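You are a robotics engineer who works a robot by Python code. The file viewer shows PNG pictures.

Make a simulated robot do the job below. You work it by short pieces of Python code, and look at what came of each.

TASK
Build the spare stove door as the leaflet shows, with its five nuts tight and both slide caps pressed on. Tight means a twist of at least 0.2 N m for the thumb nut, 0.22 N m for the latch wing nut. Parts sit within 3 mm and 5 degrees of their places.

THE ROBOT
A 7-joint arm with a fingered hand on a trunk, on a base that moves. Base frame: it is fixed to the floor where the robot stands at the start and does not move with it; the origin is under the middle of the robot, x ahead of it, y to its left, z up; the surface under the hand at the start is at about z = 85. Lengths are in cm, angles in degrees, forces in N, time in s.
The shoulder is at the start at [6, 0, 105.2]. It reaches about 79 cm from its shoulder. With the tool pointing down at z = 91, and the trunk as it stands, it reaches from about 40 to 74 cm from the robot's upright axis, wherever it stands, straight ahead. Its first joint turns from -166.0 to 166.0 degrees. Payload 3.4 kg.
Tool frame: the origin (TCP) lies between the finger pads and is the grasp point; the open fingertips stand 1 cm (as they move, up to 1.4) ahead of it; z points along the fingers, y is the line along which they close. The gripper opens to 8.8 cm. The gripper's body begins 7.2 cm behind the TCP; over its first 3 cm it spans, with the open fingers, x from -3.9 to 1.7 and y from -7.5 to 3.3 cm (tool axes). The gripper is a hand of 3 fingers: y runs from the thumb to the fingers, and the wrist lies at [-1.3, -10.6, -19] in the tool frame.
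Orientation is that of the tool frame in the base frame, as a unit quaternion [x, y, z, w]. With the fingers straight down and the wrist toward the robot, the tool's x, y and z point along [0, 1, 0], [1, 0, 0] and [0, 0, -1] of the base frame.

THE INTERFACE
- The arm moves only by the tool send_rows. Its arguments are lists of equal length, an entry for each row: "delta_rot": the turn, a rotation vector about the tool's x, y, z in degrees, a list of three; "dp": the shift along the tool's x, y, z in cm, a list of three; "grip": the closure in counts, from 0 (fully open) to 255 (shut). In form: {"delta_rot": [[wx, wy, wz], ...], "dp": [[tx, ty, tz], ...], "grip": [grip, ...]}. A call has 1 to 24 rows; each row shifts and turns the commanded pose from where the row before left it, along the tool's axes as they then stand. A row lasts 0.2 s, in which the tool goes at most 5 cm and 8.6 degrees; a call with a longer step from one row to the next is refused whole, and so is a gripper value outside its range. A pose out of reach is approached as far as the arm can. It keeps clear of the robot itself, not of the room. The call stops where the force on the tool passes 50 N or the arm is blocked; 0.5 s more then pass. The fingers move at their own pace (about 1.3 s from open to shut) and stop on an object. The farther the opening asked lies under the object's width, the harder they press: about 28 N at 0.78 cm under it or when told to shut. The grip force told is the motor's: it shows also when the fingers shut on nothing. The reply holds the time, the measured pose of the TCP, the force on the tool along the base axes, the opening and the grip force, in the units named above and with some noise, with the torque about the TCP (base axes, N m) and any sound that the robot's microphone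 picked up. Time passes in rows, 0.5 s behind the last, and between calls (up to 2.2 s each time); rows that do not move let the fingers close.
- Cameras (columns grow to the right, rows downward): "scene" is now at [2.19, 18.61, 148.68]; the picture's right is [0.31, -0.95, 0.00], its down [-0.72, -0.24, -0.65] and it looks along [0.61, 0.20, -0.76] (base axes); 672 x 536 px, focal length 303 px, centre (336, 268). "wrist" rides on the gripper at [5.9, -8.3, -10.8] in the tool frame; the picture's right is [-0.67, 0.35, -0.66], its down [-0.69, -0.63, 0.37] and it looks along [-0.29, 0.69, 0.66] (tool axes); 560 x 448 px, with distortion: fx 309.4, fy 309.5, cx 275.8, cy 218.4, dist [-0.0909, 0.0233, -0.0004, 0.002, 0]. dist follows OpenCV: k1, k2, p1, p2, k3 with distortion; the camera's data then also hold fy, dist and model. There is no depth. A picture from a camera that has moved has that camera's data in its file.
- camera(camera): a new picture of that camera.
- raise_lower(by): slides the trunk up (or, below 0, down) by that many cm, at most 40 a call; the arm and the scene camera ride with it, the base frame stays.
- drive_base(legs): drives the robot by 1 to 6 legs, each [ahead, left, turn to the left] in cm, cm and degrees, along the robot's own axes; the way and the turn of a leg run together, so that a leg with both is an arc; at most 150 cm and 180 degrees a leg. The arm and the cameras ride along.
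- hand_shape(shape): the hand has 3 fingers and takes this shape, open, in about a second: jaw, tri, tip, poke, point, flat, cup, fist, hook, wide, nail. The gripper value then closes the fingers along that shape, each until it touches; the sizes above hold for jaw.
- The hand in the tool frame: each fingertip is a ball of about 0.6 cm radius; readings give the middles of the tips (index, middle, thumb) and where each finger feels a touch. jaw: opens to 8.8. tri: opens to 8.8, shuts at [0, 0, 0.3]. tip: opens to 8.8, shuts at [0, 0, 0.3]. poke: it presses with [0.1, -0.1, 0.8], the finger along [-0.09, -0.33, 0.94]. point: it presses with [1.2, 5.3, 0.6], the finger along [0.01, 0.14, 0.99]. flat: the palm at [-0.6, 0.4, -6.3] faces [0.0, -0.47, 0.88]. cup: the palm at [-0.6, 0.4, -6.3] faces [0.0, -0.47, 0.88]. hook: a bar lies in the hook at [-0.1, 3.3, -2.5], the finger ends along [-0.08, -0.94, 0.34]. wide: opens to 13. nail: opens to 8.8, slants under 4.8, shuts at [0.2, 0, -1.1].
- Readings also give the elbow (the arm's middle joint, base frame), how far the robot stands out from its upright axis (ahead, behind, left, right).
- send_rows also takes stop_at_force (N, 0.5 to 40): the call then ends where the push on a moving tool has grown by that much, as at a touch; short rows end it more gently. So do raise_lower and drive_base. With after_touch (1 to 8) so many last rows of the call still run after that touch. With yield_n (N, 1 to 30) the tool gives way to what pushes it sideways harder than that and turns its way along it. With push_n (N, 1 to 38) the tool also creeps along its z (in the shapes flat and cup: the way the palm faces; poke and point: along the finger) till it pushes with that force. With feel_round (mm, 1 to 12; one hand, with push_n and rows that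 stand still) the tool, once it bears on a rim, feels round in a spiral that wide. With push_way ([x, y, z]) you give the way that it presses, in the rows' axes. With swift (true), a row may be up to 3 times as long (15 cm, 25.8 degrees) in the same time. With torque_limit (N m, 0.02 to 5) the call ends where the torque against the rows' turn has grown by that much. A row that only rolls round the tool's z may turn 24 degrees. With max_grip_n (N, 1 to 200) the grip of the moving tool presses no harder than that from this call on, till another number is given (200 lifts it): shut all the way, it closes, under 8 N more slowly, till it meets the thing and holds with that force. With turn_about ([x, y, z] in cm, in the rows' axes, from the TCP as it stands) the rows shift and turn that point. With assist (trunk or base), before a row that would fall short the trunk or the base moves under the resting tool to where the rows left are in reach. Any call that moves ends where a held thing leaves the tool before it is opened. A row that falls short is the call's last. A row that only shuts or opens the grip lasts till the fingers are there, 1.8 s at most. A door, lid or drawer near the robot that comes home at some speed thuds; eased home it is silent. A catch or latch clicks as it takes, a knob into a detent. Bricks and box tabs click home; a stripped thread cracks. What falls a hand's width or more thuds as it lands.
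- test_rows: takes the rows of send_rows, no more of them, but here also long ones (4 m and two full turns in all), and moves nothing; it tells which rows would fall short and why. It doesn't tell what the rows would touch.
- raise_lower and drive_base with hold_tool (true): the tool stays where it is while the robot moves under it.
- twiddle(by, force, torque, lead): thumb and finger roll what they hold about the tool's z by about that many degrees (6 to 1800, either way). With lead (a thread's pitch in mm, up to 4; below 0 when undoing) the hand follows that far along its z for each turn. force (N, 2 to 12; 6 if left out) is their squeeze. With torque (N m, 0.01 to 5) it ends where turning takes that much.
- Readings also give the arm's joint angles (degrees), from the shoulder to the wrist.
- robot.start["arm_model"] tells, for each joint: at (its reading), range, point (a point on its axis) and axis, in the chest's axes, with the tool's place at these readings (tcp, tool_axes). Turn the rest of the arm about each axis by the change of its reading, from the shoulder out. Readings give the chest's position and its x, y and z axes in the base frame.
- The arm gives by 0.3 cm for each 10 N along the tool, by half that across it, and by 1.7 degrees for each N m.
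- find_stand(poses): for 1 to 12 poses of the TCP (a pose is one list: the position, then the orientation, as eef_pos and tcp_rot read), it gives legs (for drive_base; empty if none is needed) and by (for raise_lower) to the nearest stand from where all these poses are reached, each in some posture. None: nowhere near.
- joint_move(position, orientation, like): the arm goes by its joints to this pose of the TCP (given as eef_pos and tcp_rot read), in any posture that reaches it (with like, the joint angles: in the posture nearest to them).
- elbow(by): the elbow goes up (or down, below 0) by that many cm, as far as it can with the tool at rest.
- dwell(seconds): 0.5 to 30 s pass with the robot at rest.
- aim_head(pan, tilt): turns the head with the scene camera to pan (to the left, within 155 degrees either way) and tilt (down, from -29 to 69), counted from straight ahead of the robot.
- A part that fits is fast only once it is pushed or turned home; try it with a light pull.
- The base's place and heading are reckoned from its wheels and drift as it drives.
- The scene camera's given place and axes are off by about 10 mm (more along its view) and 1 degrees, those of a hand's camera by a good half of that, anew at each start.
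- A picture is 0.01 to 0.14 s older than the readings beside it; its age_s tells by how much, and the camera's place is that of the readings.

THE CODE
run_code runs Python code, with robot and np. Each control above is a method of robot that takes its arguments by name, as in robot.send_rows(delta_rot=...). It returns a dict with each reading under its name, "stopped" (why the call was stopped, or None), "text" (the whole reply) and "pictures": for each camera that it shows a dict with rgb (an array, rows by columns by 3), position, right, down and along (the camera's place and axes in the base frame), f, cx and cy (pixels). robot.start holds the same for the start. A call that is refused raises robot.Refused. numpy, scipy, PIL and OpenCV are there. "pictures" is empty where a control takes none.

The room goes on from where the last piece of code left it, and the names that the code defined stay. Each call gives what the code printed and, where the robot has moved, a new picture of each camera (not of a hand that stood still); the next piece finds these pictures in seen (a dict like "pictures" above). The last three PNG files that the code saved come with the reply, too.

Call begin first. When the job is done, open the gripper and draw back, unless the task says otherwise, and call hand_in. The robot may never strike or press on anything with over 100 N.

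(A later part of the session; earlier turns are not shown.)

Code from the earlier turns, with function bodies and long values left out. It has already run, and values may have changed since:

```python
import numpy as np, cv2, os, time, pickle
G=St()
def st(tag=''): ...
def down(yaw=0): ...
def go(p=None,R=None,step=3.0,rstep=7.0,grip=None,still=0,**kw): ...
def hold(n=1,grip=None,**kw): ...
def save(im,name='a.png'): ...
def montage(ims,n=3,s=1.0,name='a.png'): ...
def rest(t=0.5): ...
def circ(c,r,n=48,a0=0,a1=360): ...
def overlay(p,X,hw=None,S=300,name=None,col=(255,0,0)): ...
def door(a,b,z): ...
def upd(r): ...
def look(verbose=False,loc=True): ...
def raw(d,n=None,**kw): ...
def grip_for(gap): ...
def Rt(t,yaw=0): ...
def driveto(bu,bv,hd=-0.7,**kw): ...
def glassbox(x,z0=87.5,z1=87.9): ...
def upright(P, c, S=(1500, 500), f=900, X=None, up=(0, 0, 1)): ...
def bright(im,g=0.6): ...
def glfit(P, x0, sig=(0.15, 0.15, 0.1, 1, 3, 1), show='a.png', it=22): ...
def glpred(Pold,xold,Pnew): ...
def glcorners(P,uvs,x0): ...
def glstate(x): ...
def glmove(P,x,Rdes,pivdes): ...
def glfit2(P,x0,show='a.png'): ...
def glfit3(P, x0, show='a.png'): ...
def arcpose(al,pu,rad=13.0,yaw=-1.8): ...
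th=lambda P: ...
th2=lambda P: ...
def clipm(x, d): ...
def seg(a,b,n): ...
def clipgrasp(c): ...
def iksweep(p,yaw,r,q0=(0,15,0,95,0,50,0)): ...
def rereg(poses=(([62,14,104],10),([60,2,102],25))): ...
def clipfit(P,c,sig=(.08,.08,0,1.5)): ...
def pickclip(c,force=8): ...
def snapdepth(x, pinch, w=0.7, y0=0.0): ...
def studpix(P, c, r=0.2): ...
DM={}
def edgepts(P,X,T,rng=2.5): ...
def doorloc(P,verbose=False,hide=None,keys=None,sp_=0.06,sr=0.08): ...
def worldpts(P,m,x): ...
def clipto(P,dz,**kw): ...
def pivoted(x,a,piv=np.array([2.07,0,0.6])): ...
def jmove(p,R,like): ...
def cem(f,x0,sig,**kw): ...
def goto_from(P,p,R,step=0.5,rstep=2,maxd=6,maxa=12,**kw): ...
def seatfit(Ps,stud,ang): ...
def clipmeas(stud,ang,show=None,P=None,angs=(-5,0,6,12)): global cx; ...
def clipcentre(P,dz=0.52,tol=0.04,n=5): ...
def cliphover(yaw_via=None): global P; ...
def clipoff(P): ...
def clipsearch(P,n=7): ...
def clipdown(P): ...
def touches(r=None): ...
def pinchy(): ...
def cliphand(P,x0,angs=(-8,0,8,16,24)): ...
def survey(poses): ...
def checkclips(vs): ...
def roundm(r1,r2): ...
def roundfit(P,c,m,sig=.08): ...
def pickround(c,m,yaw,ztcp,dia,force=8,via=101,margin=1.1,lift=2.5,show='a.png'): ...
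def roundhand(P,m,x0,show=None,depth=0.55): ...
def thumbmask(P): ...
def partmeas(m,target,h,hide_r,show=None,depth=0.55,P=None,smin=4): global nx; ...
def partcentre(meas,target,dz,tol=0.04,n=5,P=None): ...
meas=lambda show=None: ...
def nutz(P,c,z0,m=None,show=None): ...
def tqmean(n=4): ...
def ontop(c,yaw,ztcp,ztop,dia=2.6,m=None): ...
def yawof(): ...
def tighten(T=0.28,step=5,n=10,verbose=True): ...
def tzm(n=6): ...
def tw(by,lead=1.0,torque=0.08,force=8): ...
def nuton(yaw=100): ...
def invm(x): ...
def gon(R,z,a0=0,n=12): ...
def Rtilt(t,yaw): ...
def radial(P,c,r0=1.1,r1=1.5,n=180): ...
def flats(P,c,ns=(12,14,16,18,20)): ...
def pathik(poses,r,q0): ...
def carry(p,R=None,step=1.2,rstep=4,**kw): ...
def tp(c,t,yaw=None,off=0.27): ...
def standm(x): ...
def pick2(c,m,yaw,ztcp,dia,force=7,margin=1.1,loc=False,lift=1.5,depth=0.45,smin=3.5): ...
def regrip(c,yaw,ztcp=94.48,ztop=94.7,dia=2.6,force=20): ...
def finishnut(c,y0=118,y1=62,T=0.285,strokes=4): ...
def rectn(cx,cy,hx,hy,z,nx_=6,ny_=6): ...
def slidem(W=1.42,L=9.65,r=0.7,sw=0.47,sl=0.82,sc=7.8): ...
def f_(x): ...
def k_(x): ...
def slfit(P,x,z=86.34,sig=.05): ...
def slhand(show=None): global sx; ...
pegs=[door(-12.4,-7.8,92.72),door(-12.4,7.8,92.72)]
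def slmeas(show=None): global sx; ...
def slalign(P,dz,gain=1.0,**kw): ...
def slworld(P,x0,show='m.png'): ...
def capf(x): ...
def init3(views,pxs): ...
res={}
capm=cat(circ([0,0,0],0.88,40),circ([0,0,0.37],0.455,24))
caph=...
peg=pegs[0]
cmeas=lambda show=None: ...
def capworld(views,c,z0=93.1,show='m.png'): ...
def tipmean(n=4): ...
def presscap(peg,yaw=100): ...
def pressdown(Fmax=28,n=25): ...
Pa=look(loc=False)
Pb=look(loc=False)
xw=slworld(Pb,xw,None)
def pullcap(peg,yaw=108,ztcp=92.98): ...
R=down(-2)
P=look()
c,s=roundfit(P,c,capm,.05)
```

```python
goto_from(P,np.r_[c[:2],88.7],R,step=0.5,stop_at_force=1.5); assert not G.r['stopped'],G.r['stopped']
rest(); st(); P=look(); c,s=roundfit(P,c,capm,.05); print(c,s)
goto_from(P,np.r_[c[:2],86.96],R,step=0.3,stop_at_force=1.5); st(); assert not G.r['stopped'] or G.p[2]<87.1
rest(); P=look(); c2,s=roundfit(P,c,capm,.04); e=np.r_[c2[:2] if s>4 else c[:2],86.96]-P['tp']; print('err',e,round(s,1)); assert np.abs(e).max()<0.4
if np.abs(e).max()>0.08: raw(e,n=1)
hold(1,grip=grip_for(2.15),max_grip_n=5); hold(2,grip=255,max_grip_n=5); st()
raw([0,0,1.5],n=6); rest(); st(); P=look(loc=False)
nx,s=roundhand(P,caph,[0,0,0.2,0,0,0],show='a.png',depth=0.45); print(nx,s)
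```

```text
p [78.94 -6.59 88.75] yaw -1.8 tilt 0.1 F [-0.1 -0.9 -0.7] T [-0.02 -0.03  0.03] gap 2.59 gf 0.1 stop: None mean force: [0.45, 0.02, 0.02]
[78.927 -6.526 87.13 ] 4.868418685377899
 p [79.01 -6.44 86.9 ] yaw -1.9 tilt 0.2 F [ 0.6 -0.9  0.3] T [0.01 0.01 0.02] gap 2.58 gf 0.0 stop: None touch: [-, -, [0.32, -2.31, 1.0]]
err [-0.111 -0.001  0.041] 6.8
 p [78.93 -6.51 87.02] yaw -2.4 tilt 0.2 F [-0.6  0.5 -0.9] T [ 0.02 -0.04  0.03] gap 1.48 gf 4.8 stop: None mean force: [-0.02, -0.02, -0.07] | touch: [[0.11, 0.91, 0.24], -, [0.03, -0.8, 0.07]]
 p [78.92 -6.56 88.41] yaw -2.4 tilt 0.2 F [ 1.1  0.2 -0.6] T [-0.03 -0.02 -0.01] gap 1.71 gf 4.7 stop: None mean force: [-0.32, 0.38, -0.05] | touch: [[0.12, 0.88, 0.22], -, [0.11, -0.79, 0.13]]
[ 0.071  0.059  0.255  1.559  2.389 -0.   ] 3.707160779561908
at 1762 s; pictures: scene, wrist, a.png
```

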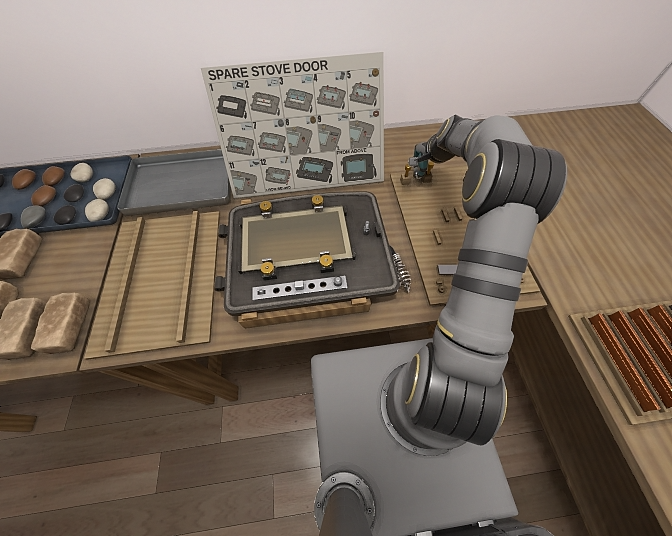

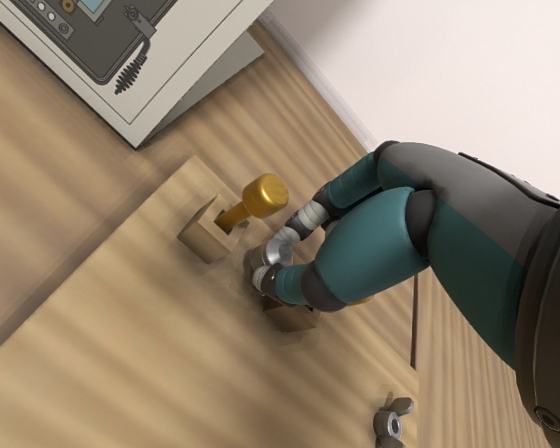

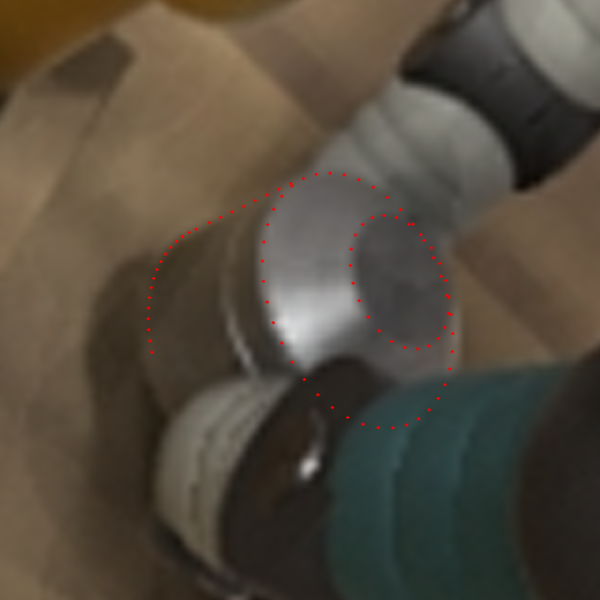

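```python
carry([78.9,-6.45,90.5],down(-2),step=0.7,stop_at_force=2); carry([70,-6.2,90.8],down(-2),step=1,stop_at_force=2); carry([63,-6,90.8],down(50))
driveto(5,9.6); assert touches()[2] is not None
carry([50,-3,95.5],down(80)); carry([47.2,10,96],down(90))
peg=pegs[1]; carry(peg+[0,0,3.3],down(95)); carry(peg+[0,0,2.6],down(95)); print(G.q)
P=partcentre(cmeas,peg,0.25,tol=0.05)
raw([0,0,-0.7],n=7,stop_at_force=2.0); st(); P=cmeas('m.png')
```

```text
base [ 4.943  9.912 -0.61 ] None touch: [[-0.01, 0.91, 0.2], -, [0.0, -0.8, 0.15]]
[ 19.1  34.4  53.9  97.7   9.4  46.4 -75.3]
hand [ 0.    0.08  0.33  0.69  3.3  -0.  ] 4.7 | bottom-target [-0.17 -0.12  1.76] tilt [0.2 3.7] F [-0.   0.1  0.1] T [-0.04 -0.01  0.  ] loc [-0.05 -0.01 -0.06]
hand [ 0.03  0.06  0.3  -0.23  4.51 -0.  ] 5.2 | bottom-target [0.2  0.06 0.28] tilt [-0.8  4.8] F [ 0.1 -0.7 -0.1] T [ 0.03  0.02 -0.02] loc [-0.07 -0.01 -0.04]
hand [0.   0.05 0.33 0.91 3.14 0.  ] 5.3 | bottom-target [ 0.01 -0.02  0.28] tilt [0.5 3.6] F [-0.2 -0.2  0.4] T [-0.01  0.03  0.  ] loc [-0.01 -0.06 -0.05]
 p [47.41 36.17 93.21] yaw 94.9 tilt 0.4 F [ 0.2 -0.1  0.6] T [ 0.02  0.01 -0.01] gap 1.44 gf 4.5 stop: None touch: [[-0.07, 0.91, 0.23], -, [-0.02, -0.83, 0.11]]
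hand [ 0.05  0.11  0.38 -5.33  3.28 -0.  ] 5.1 | bottom-target [-0.05  0.   -0.33] tilt [-5.8  3.2] F [0.3 0.4 0.1] T [-0.02 -0.01 -0.01] loc [-0.04 -0.02 -0.05]
at 1788 s; pictures: scene, wrist, m.png
```

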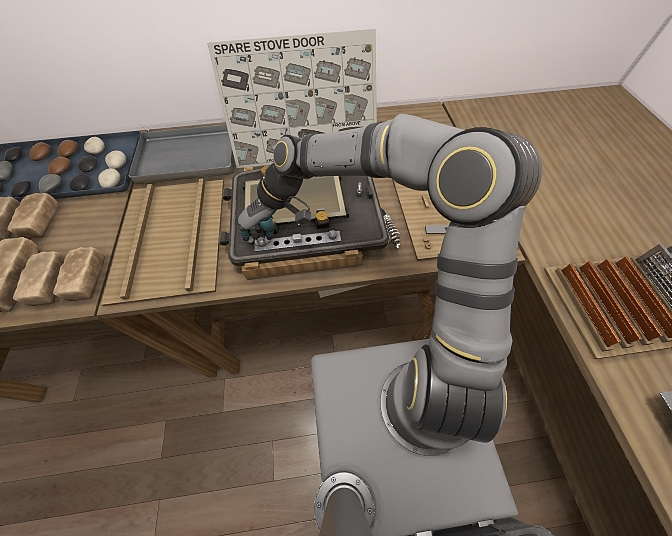

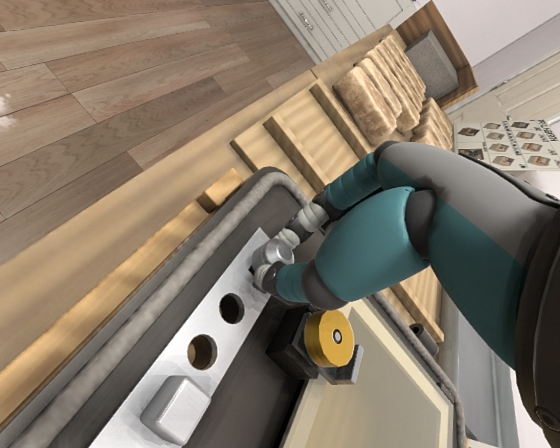

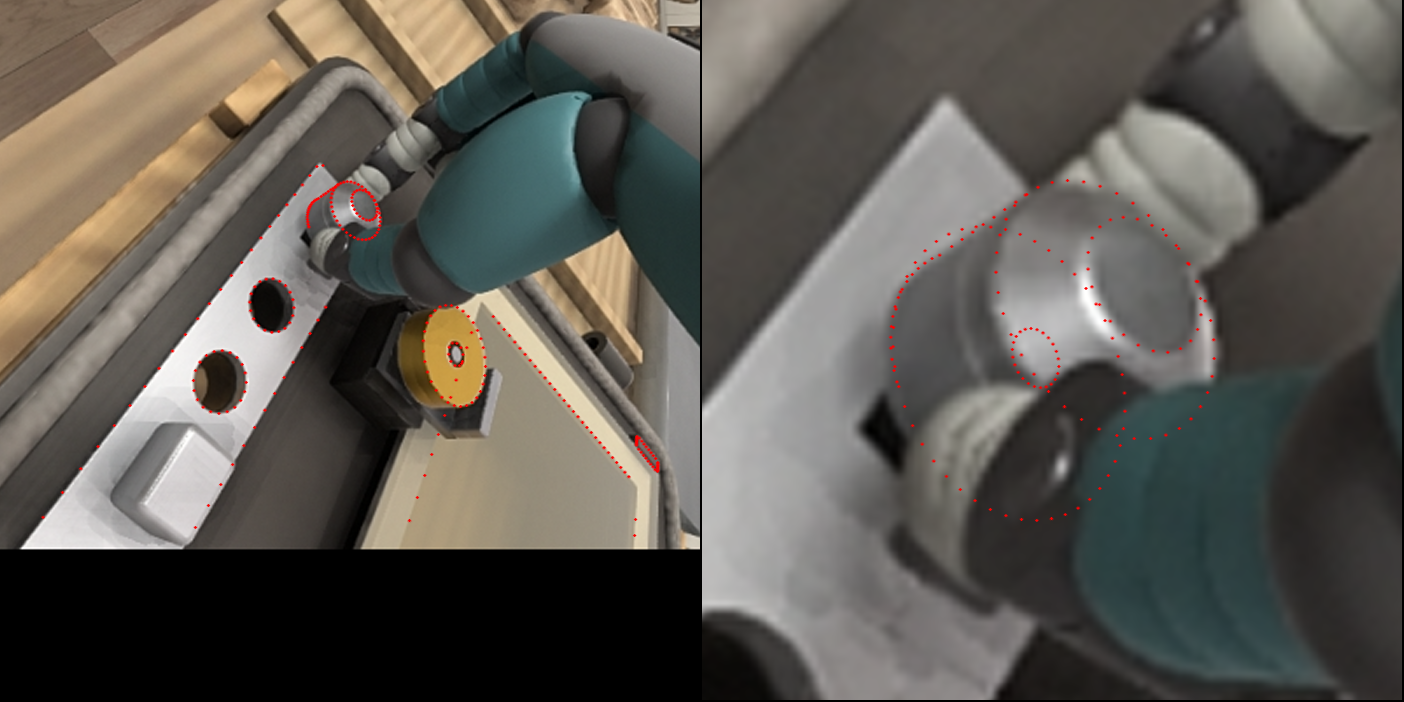

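```python
raw([0,0,-0.25],n=3,stop_at_force=2.0); st(); P=cmeas()
assert P['bot'][2]-peg[2]<-0.4
hold(2,grip=grip_for(2.7)); raw([0,0,2.5],n=4)
rest(); Pa=look(loc=False); go(peg+[2,-1,4.5],down(50)); rest(); Pb=look(loc=False)
xc=capworld([Pa,Pb],peg,93.2)
assert xc[2]<93.4
raw([0,0,2],n=1); upd(robot.hand_shape(shape='poke')); G.grip=0; rest(1.5)
def presscap(peg,yaw=100):
    R=down(yaw); tipc=tipmean()[0]+[0.14,0.2,0]; print('tip',tipc)
    p=np.r_[peg[:2],93.46+0.6]-R@tipc
    go(p+[0,0,1.5],R,step=2); rest(); P=look(loc=False); doorloc(P)
    goto_from(P,p+[0,0,0.5],R,stop_at_force=3); rest(); P=look(loc=False); doorloc(P); e=np.r_[peg[:2],0]-(P['tp']+P['tR']@tipc); print('tip err',e[:2].round(2))
    assert np.abs(e[:2]).max()<0.4
    raw([e[0],e[1],0],n=1); raw([0,0,-1.0],n=10,stop_at_force=2); rest(); st()
    return P
P=presscap(peg,90); P=look(loc=False); save(overlay(P,circ(np.r_[peg[:2],93.46],0.45,24)[0],S=700,hw=70),'a.png')
```

```text
p [47.35 36.08 92.99] yaw 94.9 tilt 0.4 F [0.7 0.6 1.1] T [-0.03 -0.01  0.04] gap 1.44 gf 5.0 stop: None touch: [[0.01, 0.94, 0.2], -, [0.02, -0.78, 0.24]]
hand [ 0.02  0.11  0.41 -5.98  3.38  0.  ] 5.4 | bottom-target [-0.06  0.01 -0.52] tilt [-6.5  3.2] F [0.6 0.4 0. ] T [-0.02 -0.01 -0.04] loc [-0.03  0.02 -0.04]
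cap: xy-peg [0.01 0.03] shoulder z 93.08 bottom 91.95 tilt [ 2.8 -2.5] score 5.9
tip [0.36 0.24 0.28]
tip err [-0.03 -0.04]
 p [47.87 35.86 94.54] yaw 90.0 tilt 0.2 F [0.2 0.  0.9] T [-0.02 -0.02  0.01] gap 0.0 gf 0.0 stop: None mean force: [0.06, 0.0, 0.7] | touch: [[0.45, 0.32, 0.88], -, -]
at 1808 s; pictures: scene, wrist, m.png, a.png
```

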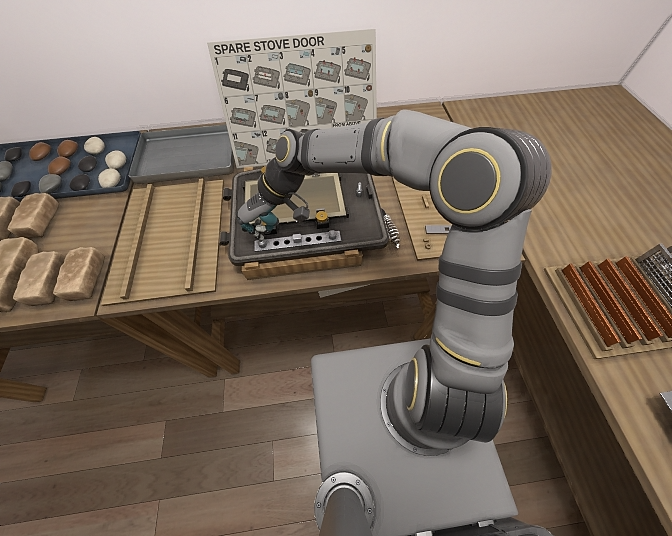

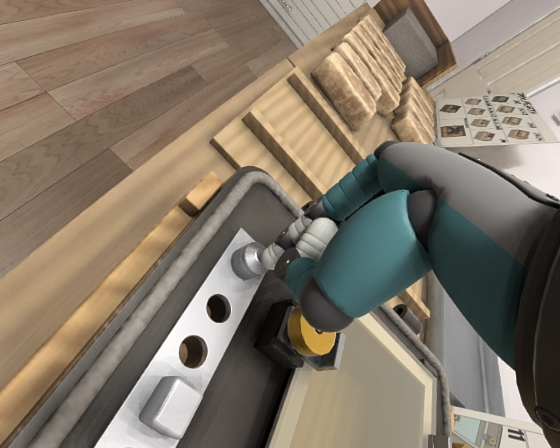

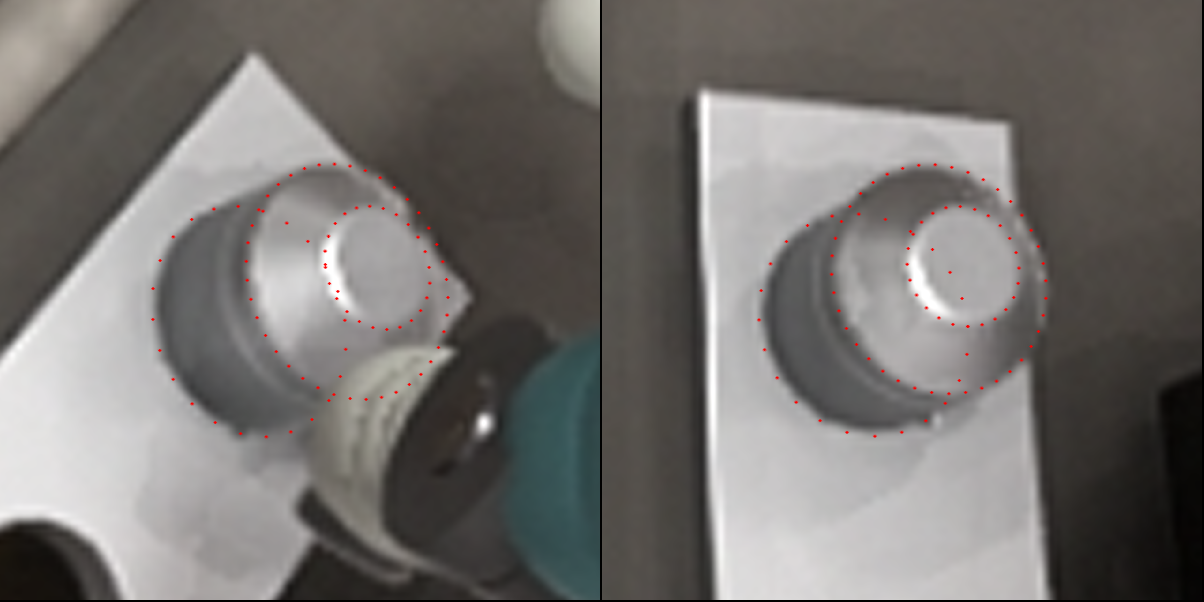

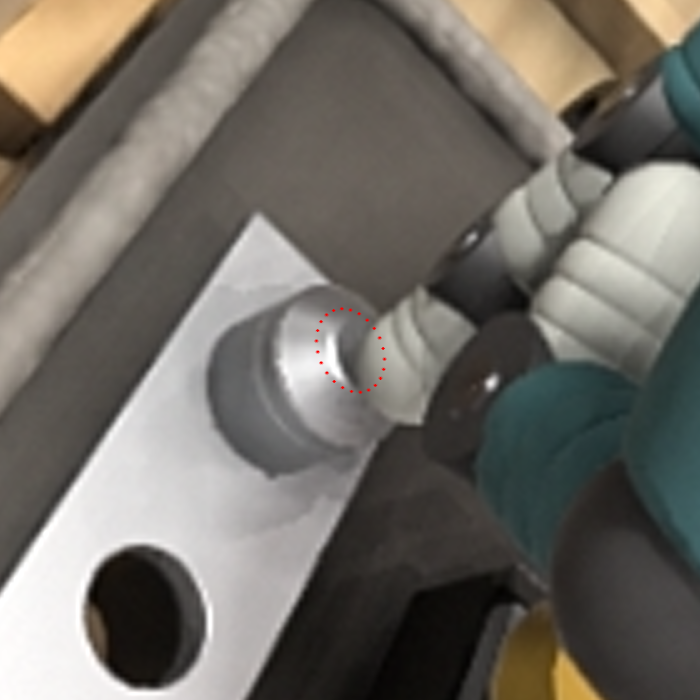

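```python
pressdown(); rest(1); st()
raw([0,0,4.5],n=8); upd(robot.hand_shape(shape='tip')); hold(2,grip=grip_for(2.7)); rest(1)
P=pullcap(peg,yaw=95,ztcp=93.0)
raw([0,0,-0.1],n=1); hold(2,grip=grip_for(2.7)); raw([0,0,2.5],n=4); rest(); Pa=look(loc=False); go(peg+[2,-1,4.5],down(50)); rest(); Pb=look(loc=False)
xc=capworld([Pa,Pb],peg,93.1); xw=slworld(Pb,xw,None)
```

```text
z 94.53 F [ 0.1  0.1 -0.1] tip [ 0.24 -0.02  0.34] [0.39 0.22 0.97] 
z 94.51 F [0.9 0.2 2.9] tip [0.14 0.01 0.23] [0.44 0.3  0.94] 
z 94.50 F [0.6 0.4 4.8] tip [0.14 0.01 0.23] [0.36 0.29 0.9 ] 
z 94.25 F [2.7 0.3 7.2] tip [ 0.14 -0.13  0.19] [0.5  0.22 0.89] 
z 94.25 F [ 1.9 -0.4  9.6] tip [0.21 0.   0.2 ] [0.39 0.29 0.9 ] snap
 p [47.78 35.98 94.28] yaw 89.9 tilt 0.3 F [ 1.7 -0.4 10.9] T [0.02 0.02 0.01] gap 0.0 gf 0.1 stop: None mean force: [1.17, 1.08, 10.63] | touch: [[0.4, 0.19, 0.94], -, -]
[ 0.09 -0.07  0.03]
 p [47.47 36.05 92.86] yaw 95.3 tilt 0.3 F [0.2 0.3 0.4] T [-0.    0.02 -0.01] gap 1.82 gf 6.0 stop: None mean force: [0.43, -0.08, -0.24] | touch: [[0.04, 0.98, 0.21], -, [0.08, -0.74, 0.19]]
z 93.12 [ 0.1  0.5 -1.8] 1.81
z 93.19 [ 0.2  0.8 -3.5] 1.81
cap: xy-peg [-0.02 -0.03] shoulder z 93.21 bottom 92.08 tilt [-0.8 -2.8] score 6.0
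slide [ 0.04  0.03 91.9 ] [ 0.06 -0.21 -0.17] 8.3
at 1835 s; pictures: scene, wrist, m.png
```

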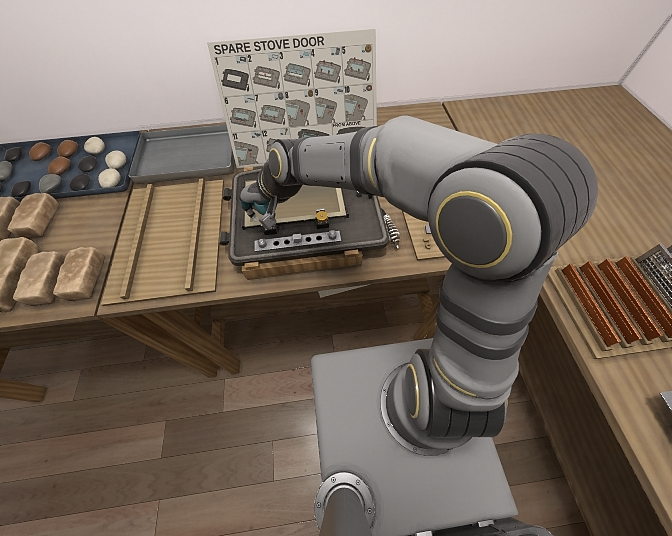

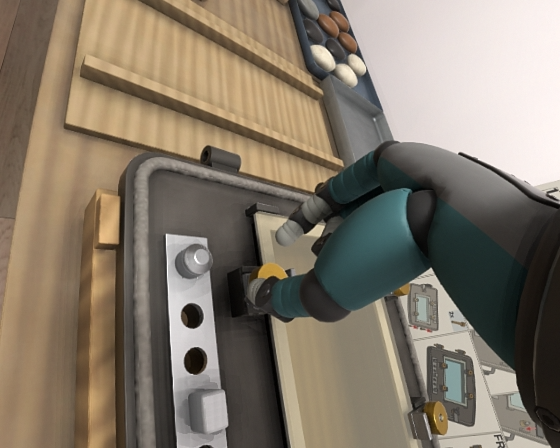

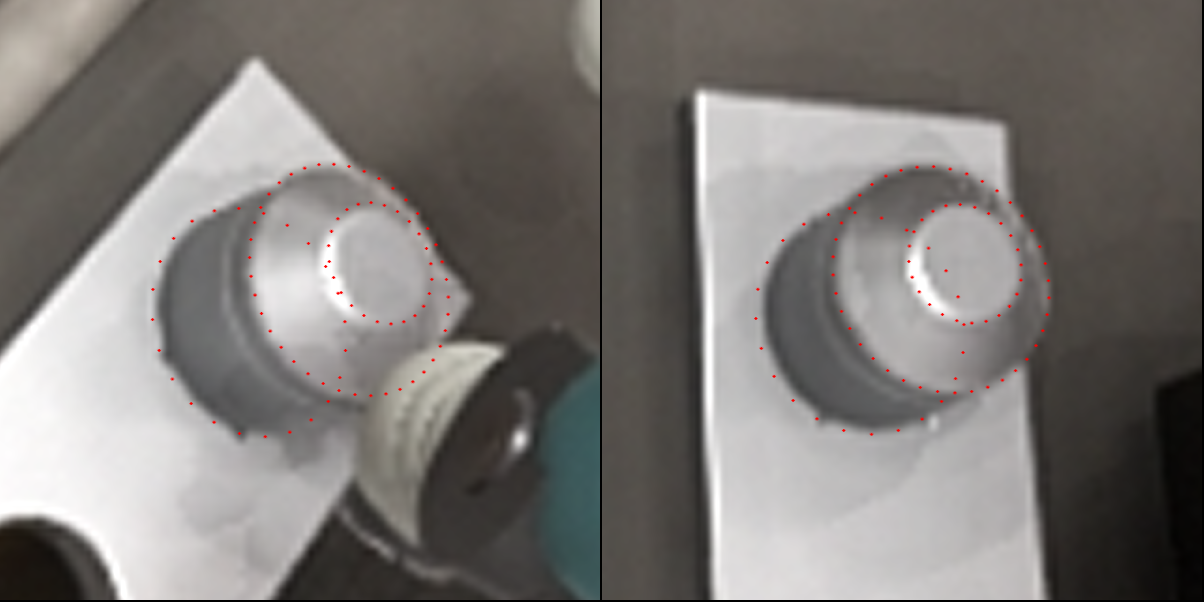

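```python
peg=pegs[0]; go(G.p+[0,0,2]); upd(robot.hand_shape(shape='poke')); G.grip=0; go(peg+[0,0,5],down(100)); rest(1)
P=presscap(peg,100)
raw([0,0,-0.75],n=10,stop_at_force=22); print(G.r.get('heard'),G.f); rest(1); print(G.r.get('heard'),G.fm)
raw([0,0,4.5],n=8); upd(robot.hand_shape(shape='tip')); hold(2,grip=grip_for(2.7)); rest(1)
P=pullcap(peg,yaw=108,ztcp=93.0); raw([0,0,0.05],n=1); rest(); st()
raw([0,0,-0.15],n=1); hold(2,grip=grip_for(2.7)); raw([0,0,2.5],n=4); rest(); Pa=look(loc=False); go(peg+[2,-1,4.5],down(40)); rest(); Pb=look(loc=False)
xc=capworld([Pa,Pb],peg,93.1); xw=slworld(Pb,xw,None)
```

```text
tip [0.25 1.33 0.52]
tip err [0.03 0.03]
 p [47.93 19.19 94.52] yaw 100.5 tilt 0.3 F [-0.1  0.8  0.2] T [ 0.01 -0.02  0.  ] gap 0.0 gf 0.2 stop: None mean force: [0.06, -0.18, 0.25]
None [ 0.491 -1.174  0.3  ]
None [-0.005 -2.884  1.51 ]
[ 0.05  0.13 -0.02]
 p [47.3  20.46 92.98] yaw 108.2 tilt 0.3 F [ 1.3 -0.1 -0.6] T [0.02 0.01 0.03] gap 1.88 gf 5.9 stop: None mean force: [0.76, 0.43, 0.46] | touch: [[0.07, 0.87, 0.23], -, [0.18, -0.89, 0.18]]
z 93.01 [ 0.7  0.8 -0.1] 1.88
z 93.06 [ 0.6  1.  -2.2] 1.88
z 93.06 [ 0.6  0.9 -1.8] 1.88
z 93.21 [ 0.7 -0.4 -3.7] 1.84
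 p [47.29 20.53 93.21] yaw 108.2 tilt 0.3 F [ 0.6 -1.2 -3.2] T [-0.    0.02  0.  ] gap 1.84 gf 5.7 stop: None mean force: [0.74, 0.22, -3.67] | touch: [[0.07, 0.94, 0.3], -, [0.12, -0.87, 0.12]]
cap: xy-peg [-0.02  0.02] shoulder z 92.99 bottom 91.86 tilt [1.9 0.6] score 5.8
slide [ 0.03  0.02 91.87] [-0.3   0.16 -0.26] 8.4
at 1877 s; pictures: scene, wrist, m.png
```

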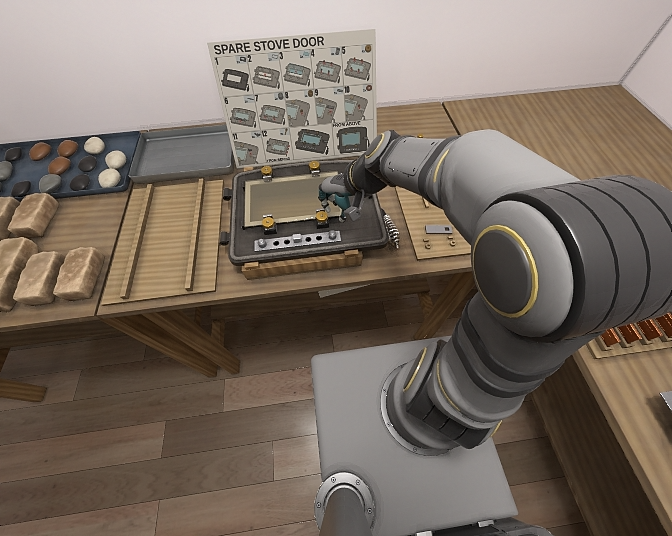

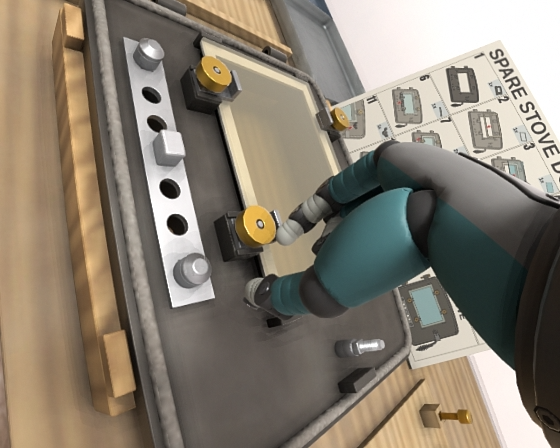

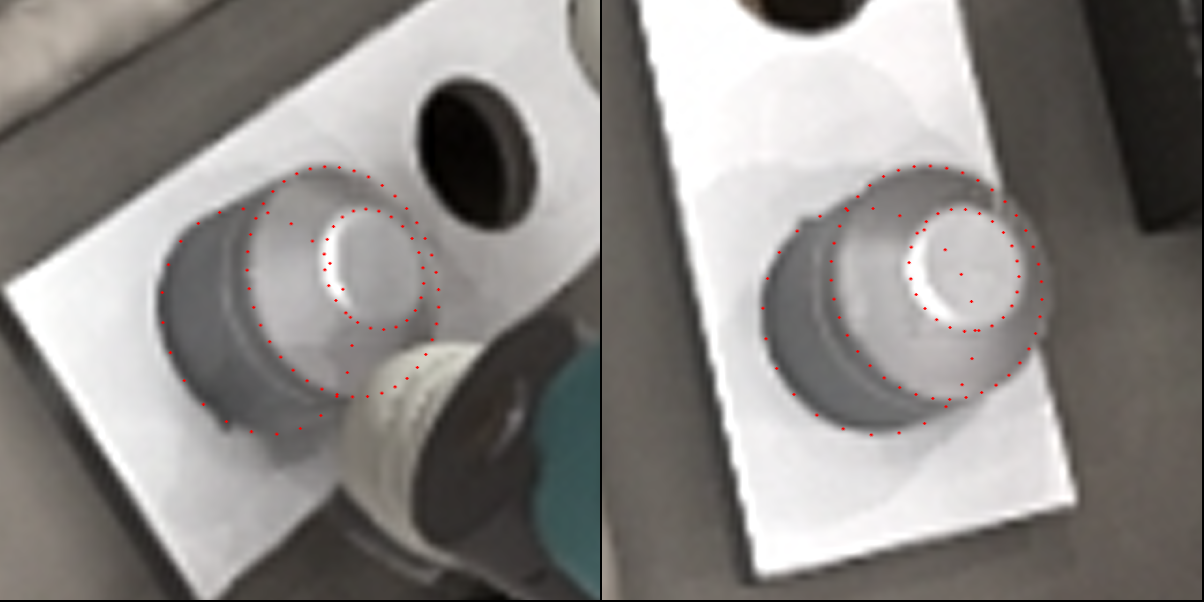

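```python
go(G.p+[0,0,3]); vs=rereg()
spin=door(-0.5,-16.02,95.34)
Ps=survey([(spin+[2,0,3.5],10),(spin+[0,0,3.5],70),(spin+[2,-1,3],-30)])
Bs=survey([([48,-16,97],40),([46,-18,92],70)])
ims=[overlay(p,np.vstack([circ(spin-[0,0,h],0.05,2)[0] for h in (0,1,2,3,4)]),S=600,hw=55) for p in Ps]+[overlay(p,circ([44.11,-18.01,87.55],1.13,24)[0],S=600,hw=55) for p in Bs]
montage(ims,3,1,'m.png')
```

```text
register [ 0.038 -0.094 -0.072  0.017] n [278, 271] median px 0.46
at 1895 s; pictures: scene, wrist, m.png
```

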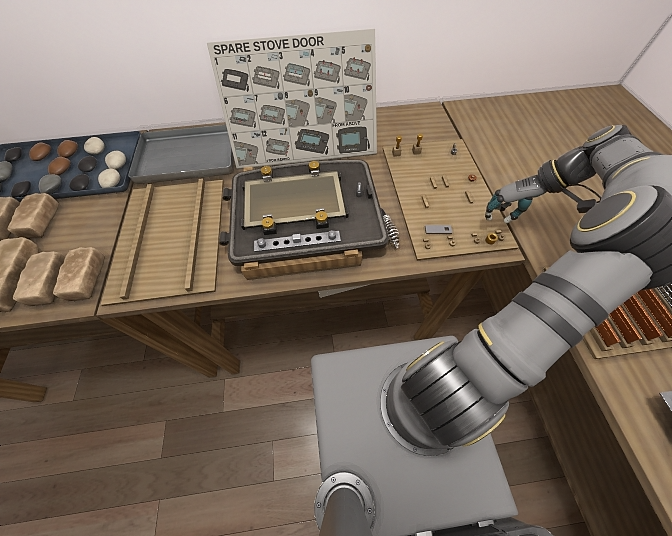

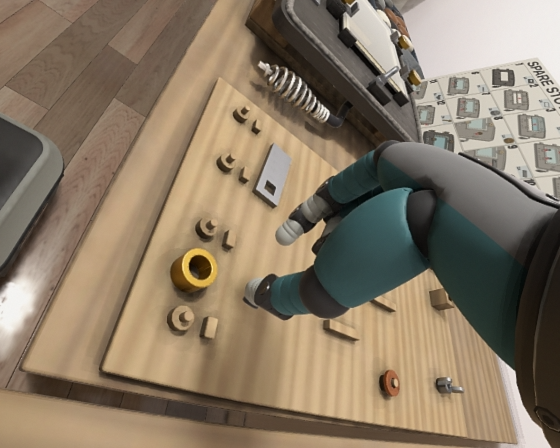

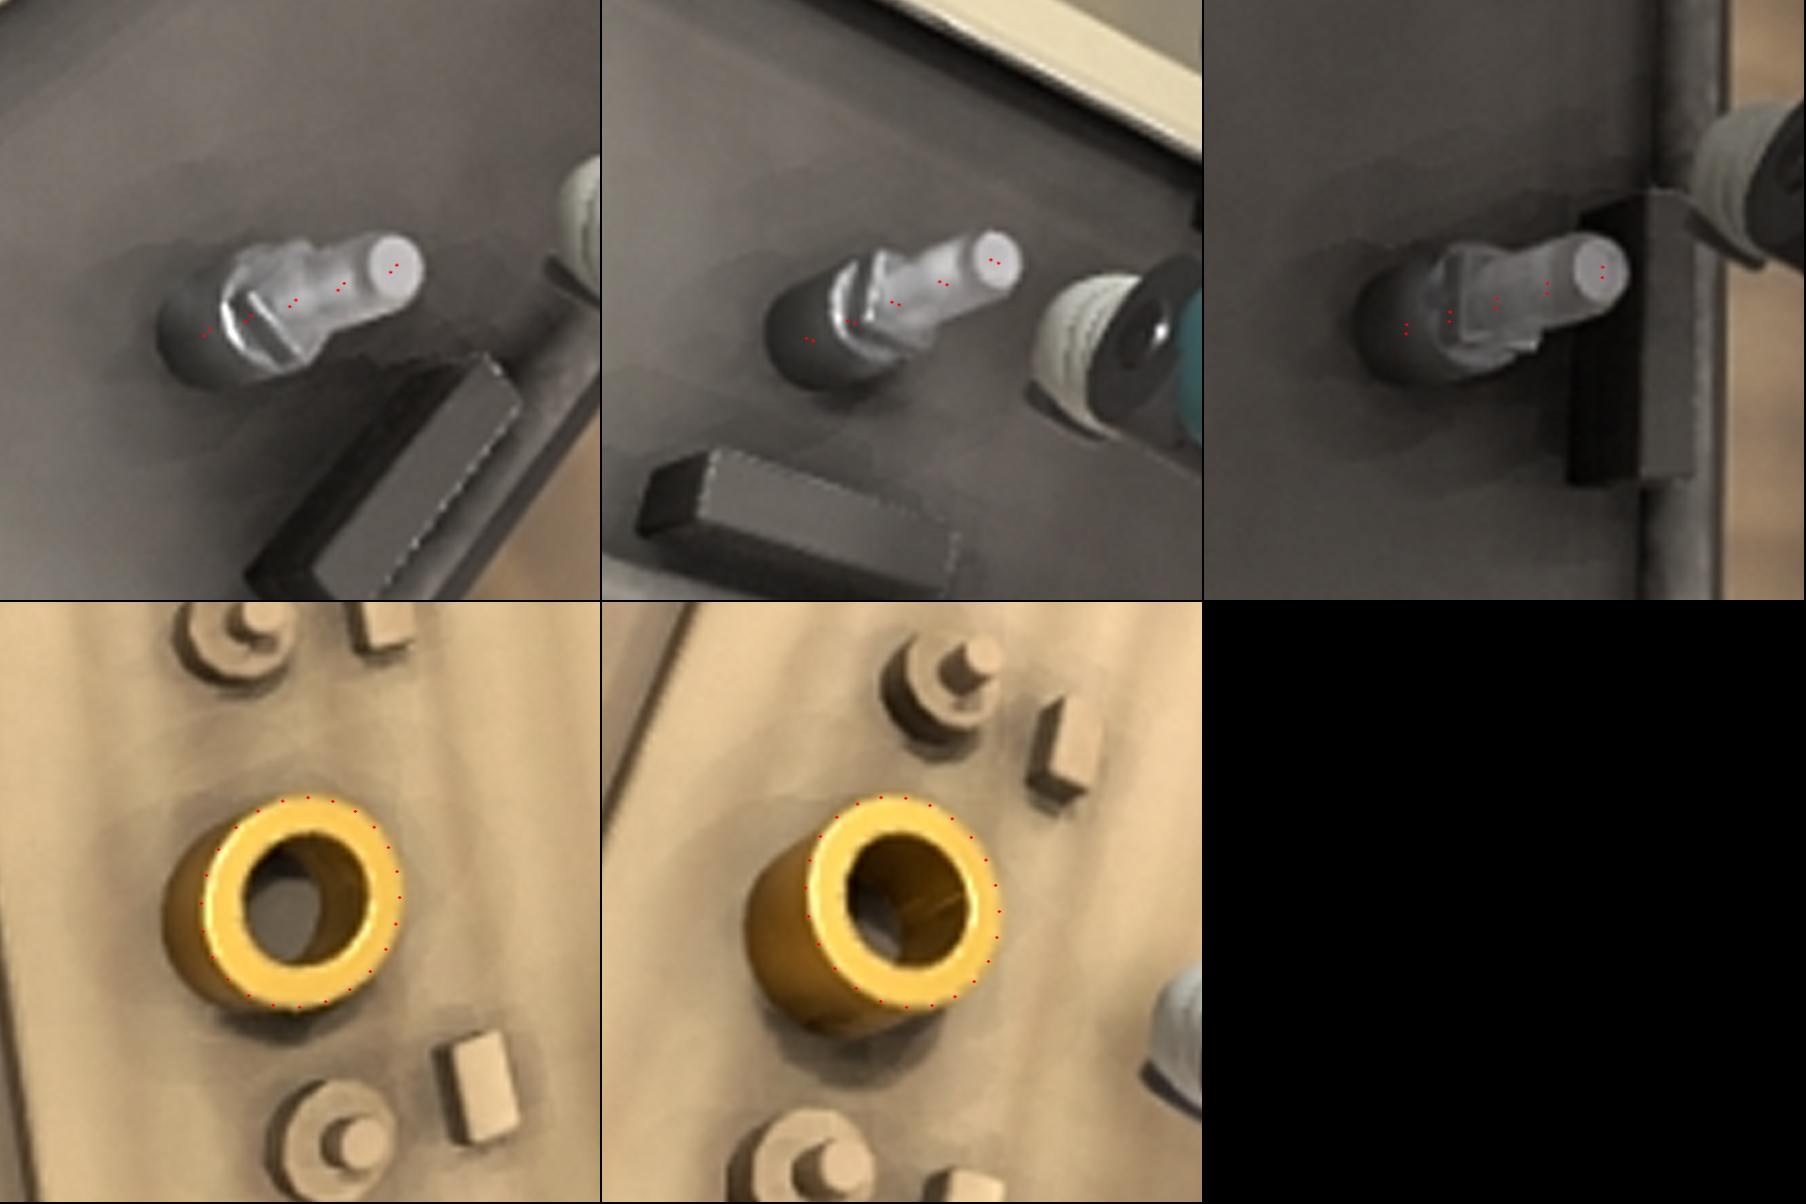

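```python
bushm=roundm(1.13,0.72)
go([46,-18,93],down(10))
P,nx=pick2([44.11,-18.01,87.55],bushm,5,87.12,2.3,force=6,margin=1.0,loc=True,depth=0.7)
```

```text
part [ 44.052 -18.035  87.55 ] 6.6 [ 73.7  21.6  24.9 111.1  40.2  34.7 -88.4]
part [ 44.123 -17.984  87.55 ] 6.1
 p [ 44.14 -17.8   87.04] yaw 4.9 tilt 0.1 F [-0.7  0.2  0.3] T [0.   0.01 0.  ] gap 3.03 gf 0.1 stop: None 
err [-0.064 -0.094  0.159] 6.4
 p [ 44.06 -18.14  87.12] yaw 4.9 tilt 0.1 F [0.5 0.6 0.2] T [-0.04  0.03 -0.01] gap 1.47 gf 5.7 stop: None mean force: [0.5, -0.34, -0.11] | touch: [[-0.04, 1.01, 0.43], -, [-0.04, -1.1, 0.26]]
 p [ 44.14 -18.11  88.53] yaw 4.9 tilt 0.1 F [-0.7 -0.5 -0.6] T [-0.01 -0.02  0.01] gap 1.48 gf 6.2 stop: None mean force: [0.7, 0.44, -0.55] | touch: [[-0.08, 1.05, 0.42], -, [-0.08, -1.09, 0.2]]
in hand [-0.032  0.05   0.356 -0.758 -0.551  0.   ] 6.2
at 1914 s; pictures: scene, wrist, a.png
```

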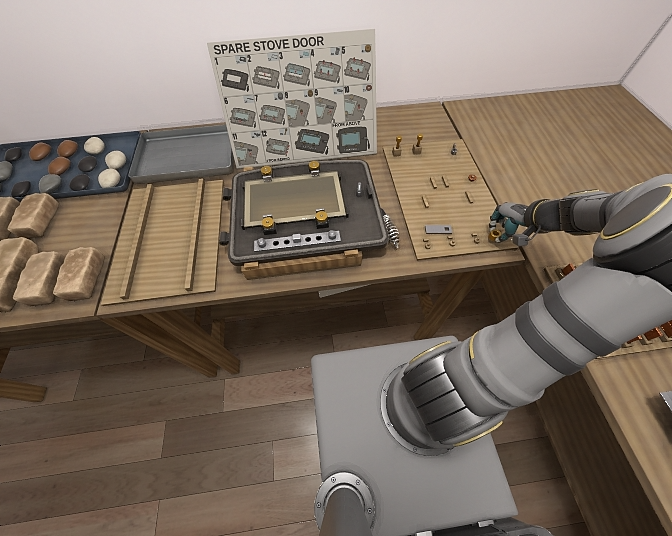

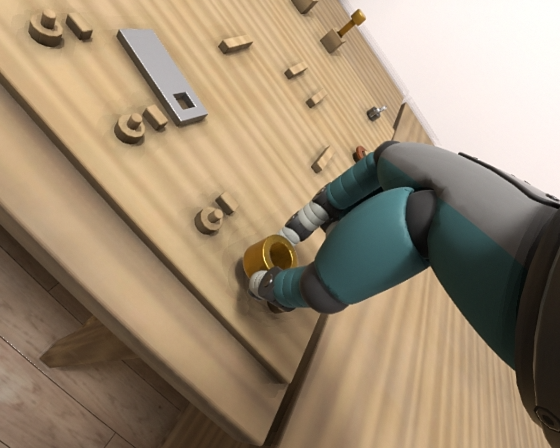

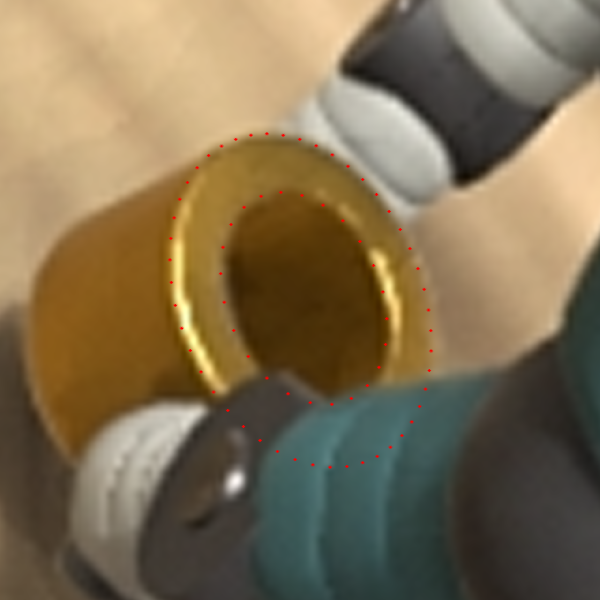

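```python
carry([44.3,-18,90.3],down(5),step=0.7); carry([53,-13,90.5],down(5)); carry([59,-2,92],down(10)); carry([59,2,98.3],down(10)); carry(spin+[0,0,2.6],down(10)); print(G.q)
DM.pop('spin',None)
bmeas=lambda show=None: partmeas(bushm,spin,1.57,1.25,show,depth=0.7)
P=partcentre(bmeas,spin,0.3,tol=0.08)
P=partcentre(bmeas,spin,-1.5,tol=0.04,P=P)
P=bmeas('m.png')
```

```text
[ 13.2  13.5  13.4 106.9  10.2  23.6 -19.9]
hand [-0.04  0.05  0.38 -1.77  0.    0.  ] 5.2 | bottom-target [-0.14 -0.19  1.51] tilt [-0.7  1.6] F [-0.1  0.2 -0.1] T [ 0.04 -0.01 -0.02] loc [-0.02  0.05 -0.02]
hand [-0.04  0.05  0.37 -2.02 -0.14  0.  ] 5.3 | bottom-target [0.09 0.06 0.29] tilt [-0.9  1.8] F [-0.1  0.1 -0.1] T [-0.02 -0.05  0.  ] loc [-0.06  0.06  0.04]
hand [-0.03  0.04  0.36 -1.78 -0.33  0.  ] 5.6 | bottom-target [-0.05 -0.05  0.36] tilt [-1.   1.6] F [-0.   0.4 -0.2] T [-0.01  0.03  0.01] loc [-0.    0.04  0.12]
hand [ 0.02  0.03  0.44 -3.68  2.53 -0.  ] 5.6 | bottom-target [ 0.14 -0.02 -1.4 ] tilt [1.5 3.9] F [-0.1  0.1 -0.1] T [-0.03 -0.01 -0.01] loc [-0.06  0.07 -0.01]
hand [ 0.04  0.02  0.42 -3.64  2.92 -0.  ] 5.6 | bottom-target [-0.05  0.04 -1.53] tilt [1.9 4. ] F [ 0.1 -0.1 -0.3] T [ 0.02 -0.04 -0.03] loc [-0.03  0.07 -0.01]
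hand [ 0.04  0.02  0.42 -3.64  2.97 -0.  ] 6.1 | bottom-target [ 0.01 -0.1  -1.46] tilt [2. 4.] F [-0.  -0.2 -0.6] T [ 0.01  0.02 -0.01] loc [-0.05  0.03  0.01]
hand [ 0.02  0.03  0.43 -3.71  3.15 -0.  ] 5.9 | bottom-target [-0.01 -0.03 -1.5 ] tilt [2.1 4.1] F [-0.5  0.1 -0.6] T [0.03 0.04 0.  ] loc [-0.04  0.03 -0.  ]
hand [ 0.03  0.02  0.43 -3.42  3.1  -0.  ] 5.6 | bottom-target [-0.02 -0.05 -1.49] tilt [2.2 3.8] F [ 0.1  0.1 -0.4] T [-0.01 -0.03  0.01] loc [-0.04  0.02  0.  ]
at 1933 s; pictures: scene, wrist, m.png
```

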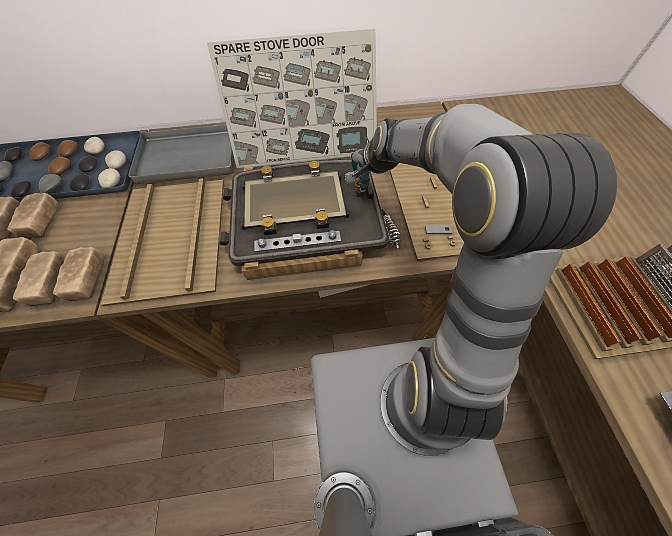

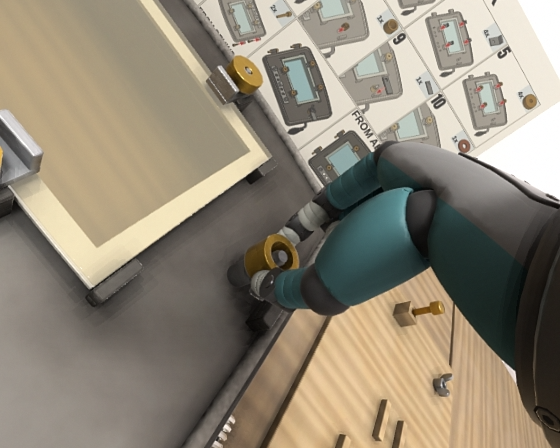

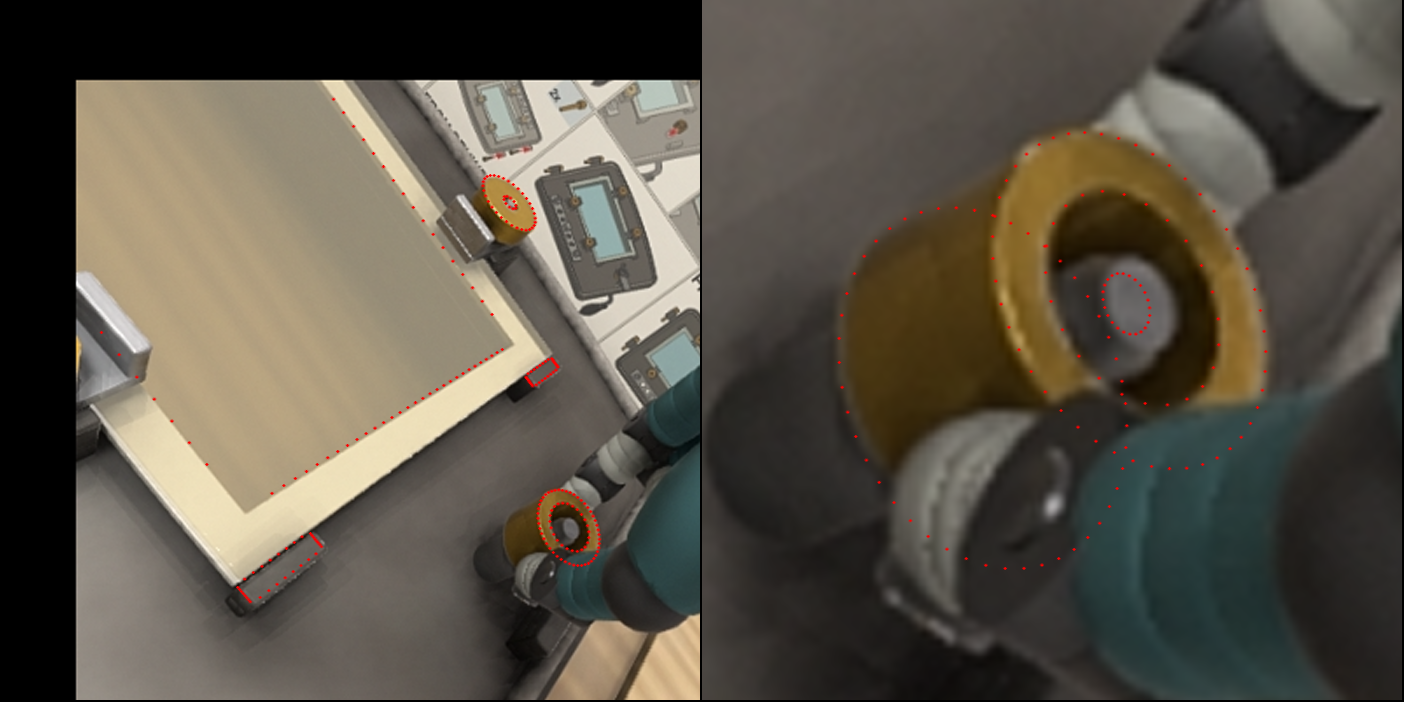

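```python
raw([0,0.02,-1.2],n=10,stop_at_force=2); st(); P=bmeas()
if not G.fm[2]>0.8:
    e=spin-P['bot']; raw([e[0]*.5,e[1]*.5,-3.95+e[2]],n=10,stop_at_force=2); st()
P=bmeas('m.png')
```

```text
p [58.98 11.99 93.9 ] yaw 10.1 tilt 0.5 F [ 1.8 -0.6 -0.6] T [-0.03 -0.02  0.  ] gap 1.69 gf 5.6 stop: None touch: [[0.06, 1.1, 0.27], -, [0.03, -1.05, 0.17]]
hand [-0.02  0.1   0.48 -5.35  1.17 -0.  ] 4.8 | bottom-target [-0.07  0.08 -2.57] tilt [-0.1  5.3] F [ 1.4 -0.3  0.2] T [ 0.01 -0.   -0.03] loc [-0.06  0.03 -0.07]
 p [58.92 12.11 92.55] yaw 10.1 tilt 0.5 F [ 0.7 -1.7  0.3] T [0.02 0.01 0.  ] gap 1.68 gf 6.2 stop: stopped in row 10: the force on the tool changed by as much as was asked; the commanded pose now lies on the row's line, as far along as the tool got touch: [[-0.03, 1.11, 0.27], [-0.32, 0.17, -2.8], [0.05, -0.98, 0.25]] | stopped in row 10: the force on the tool changed by as much as was asked; the commanded pose now lies on the row's line, as far along as the tool got
hand [ 0.05 -0.01  0.47 -1.78  1.59 -0.  ] 4.6 | bottom-target [-0.01  0.03 -3.88] tilt [0.9 1.9] F [ 1.  -1.7  1.2] T [ 0.01 -0.03  0.02] loc [-0.04  0.05 -0.04]
at 1939 s; pictures: scene, wrist, m.png
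```

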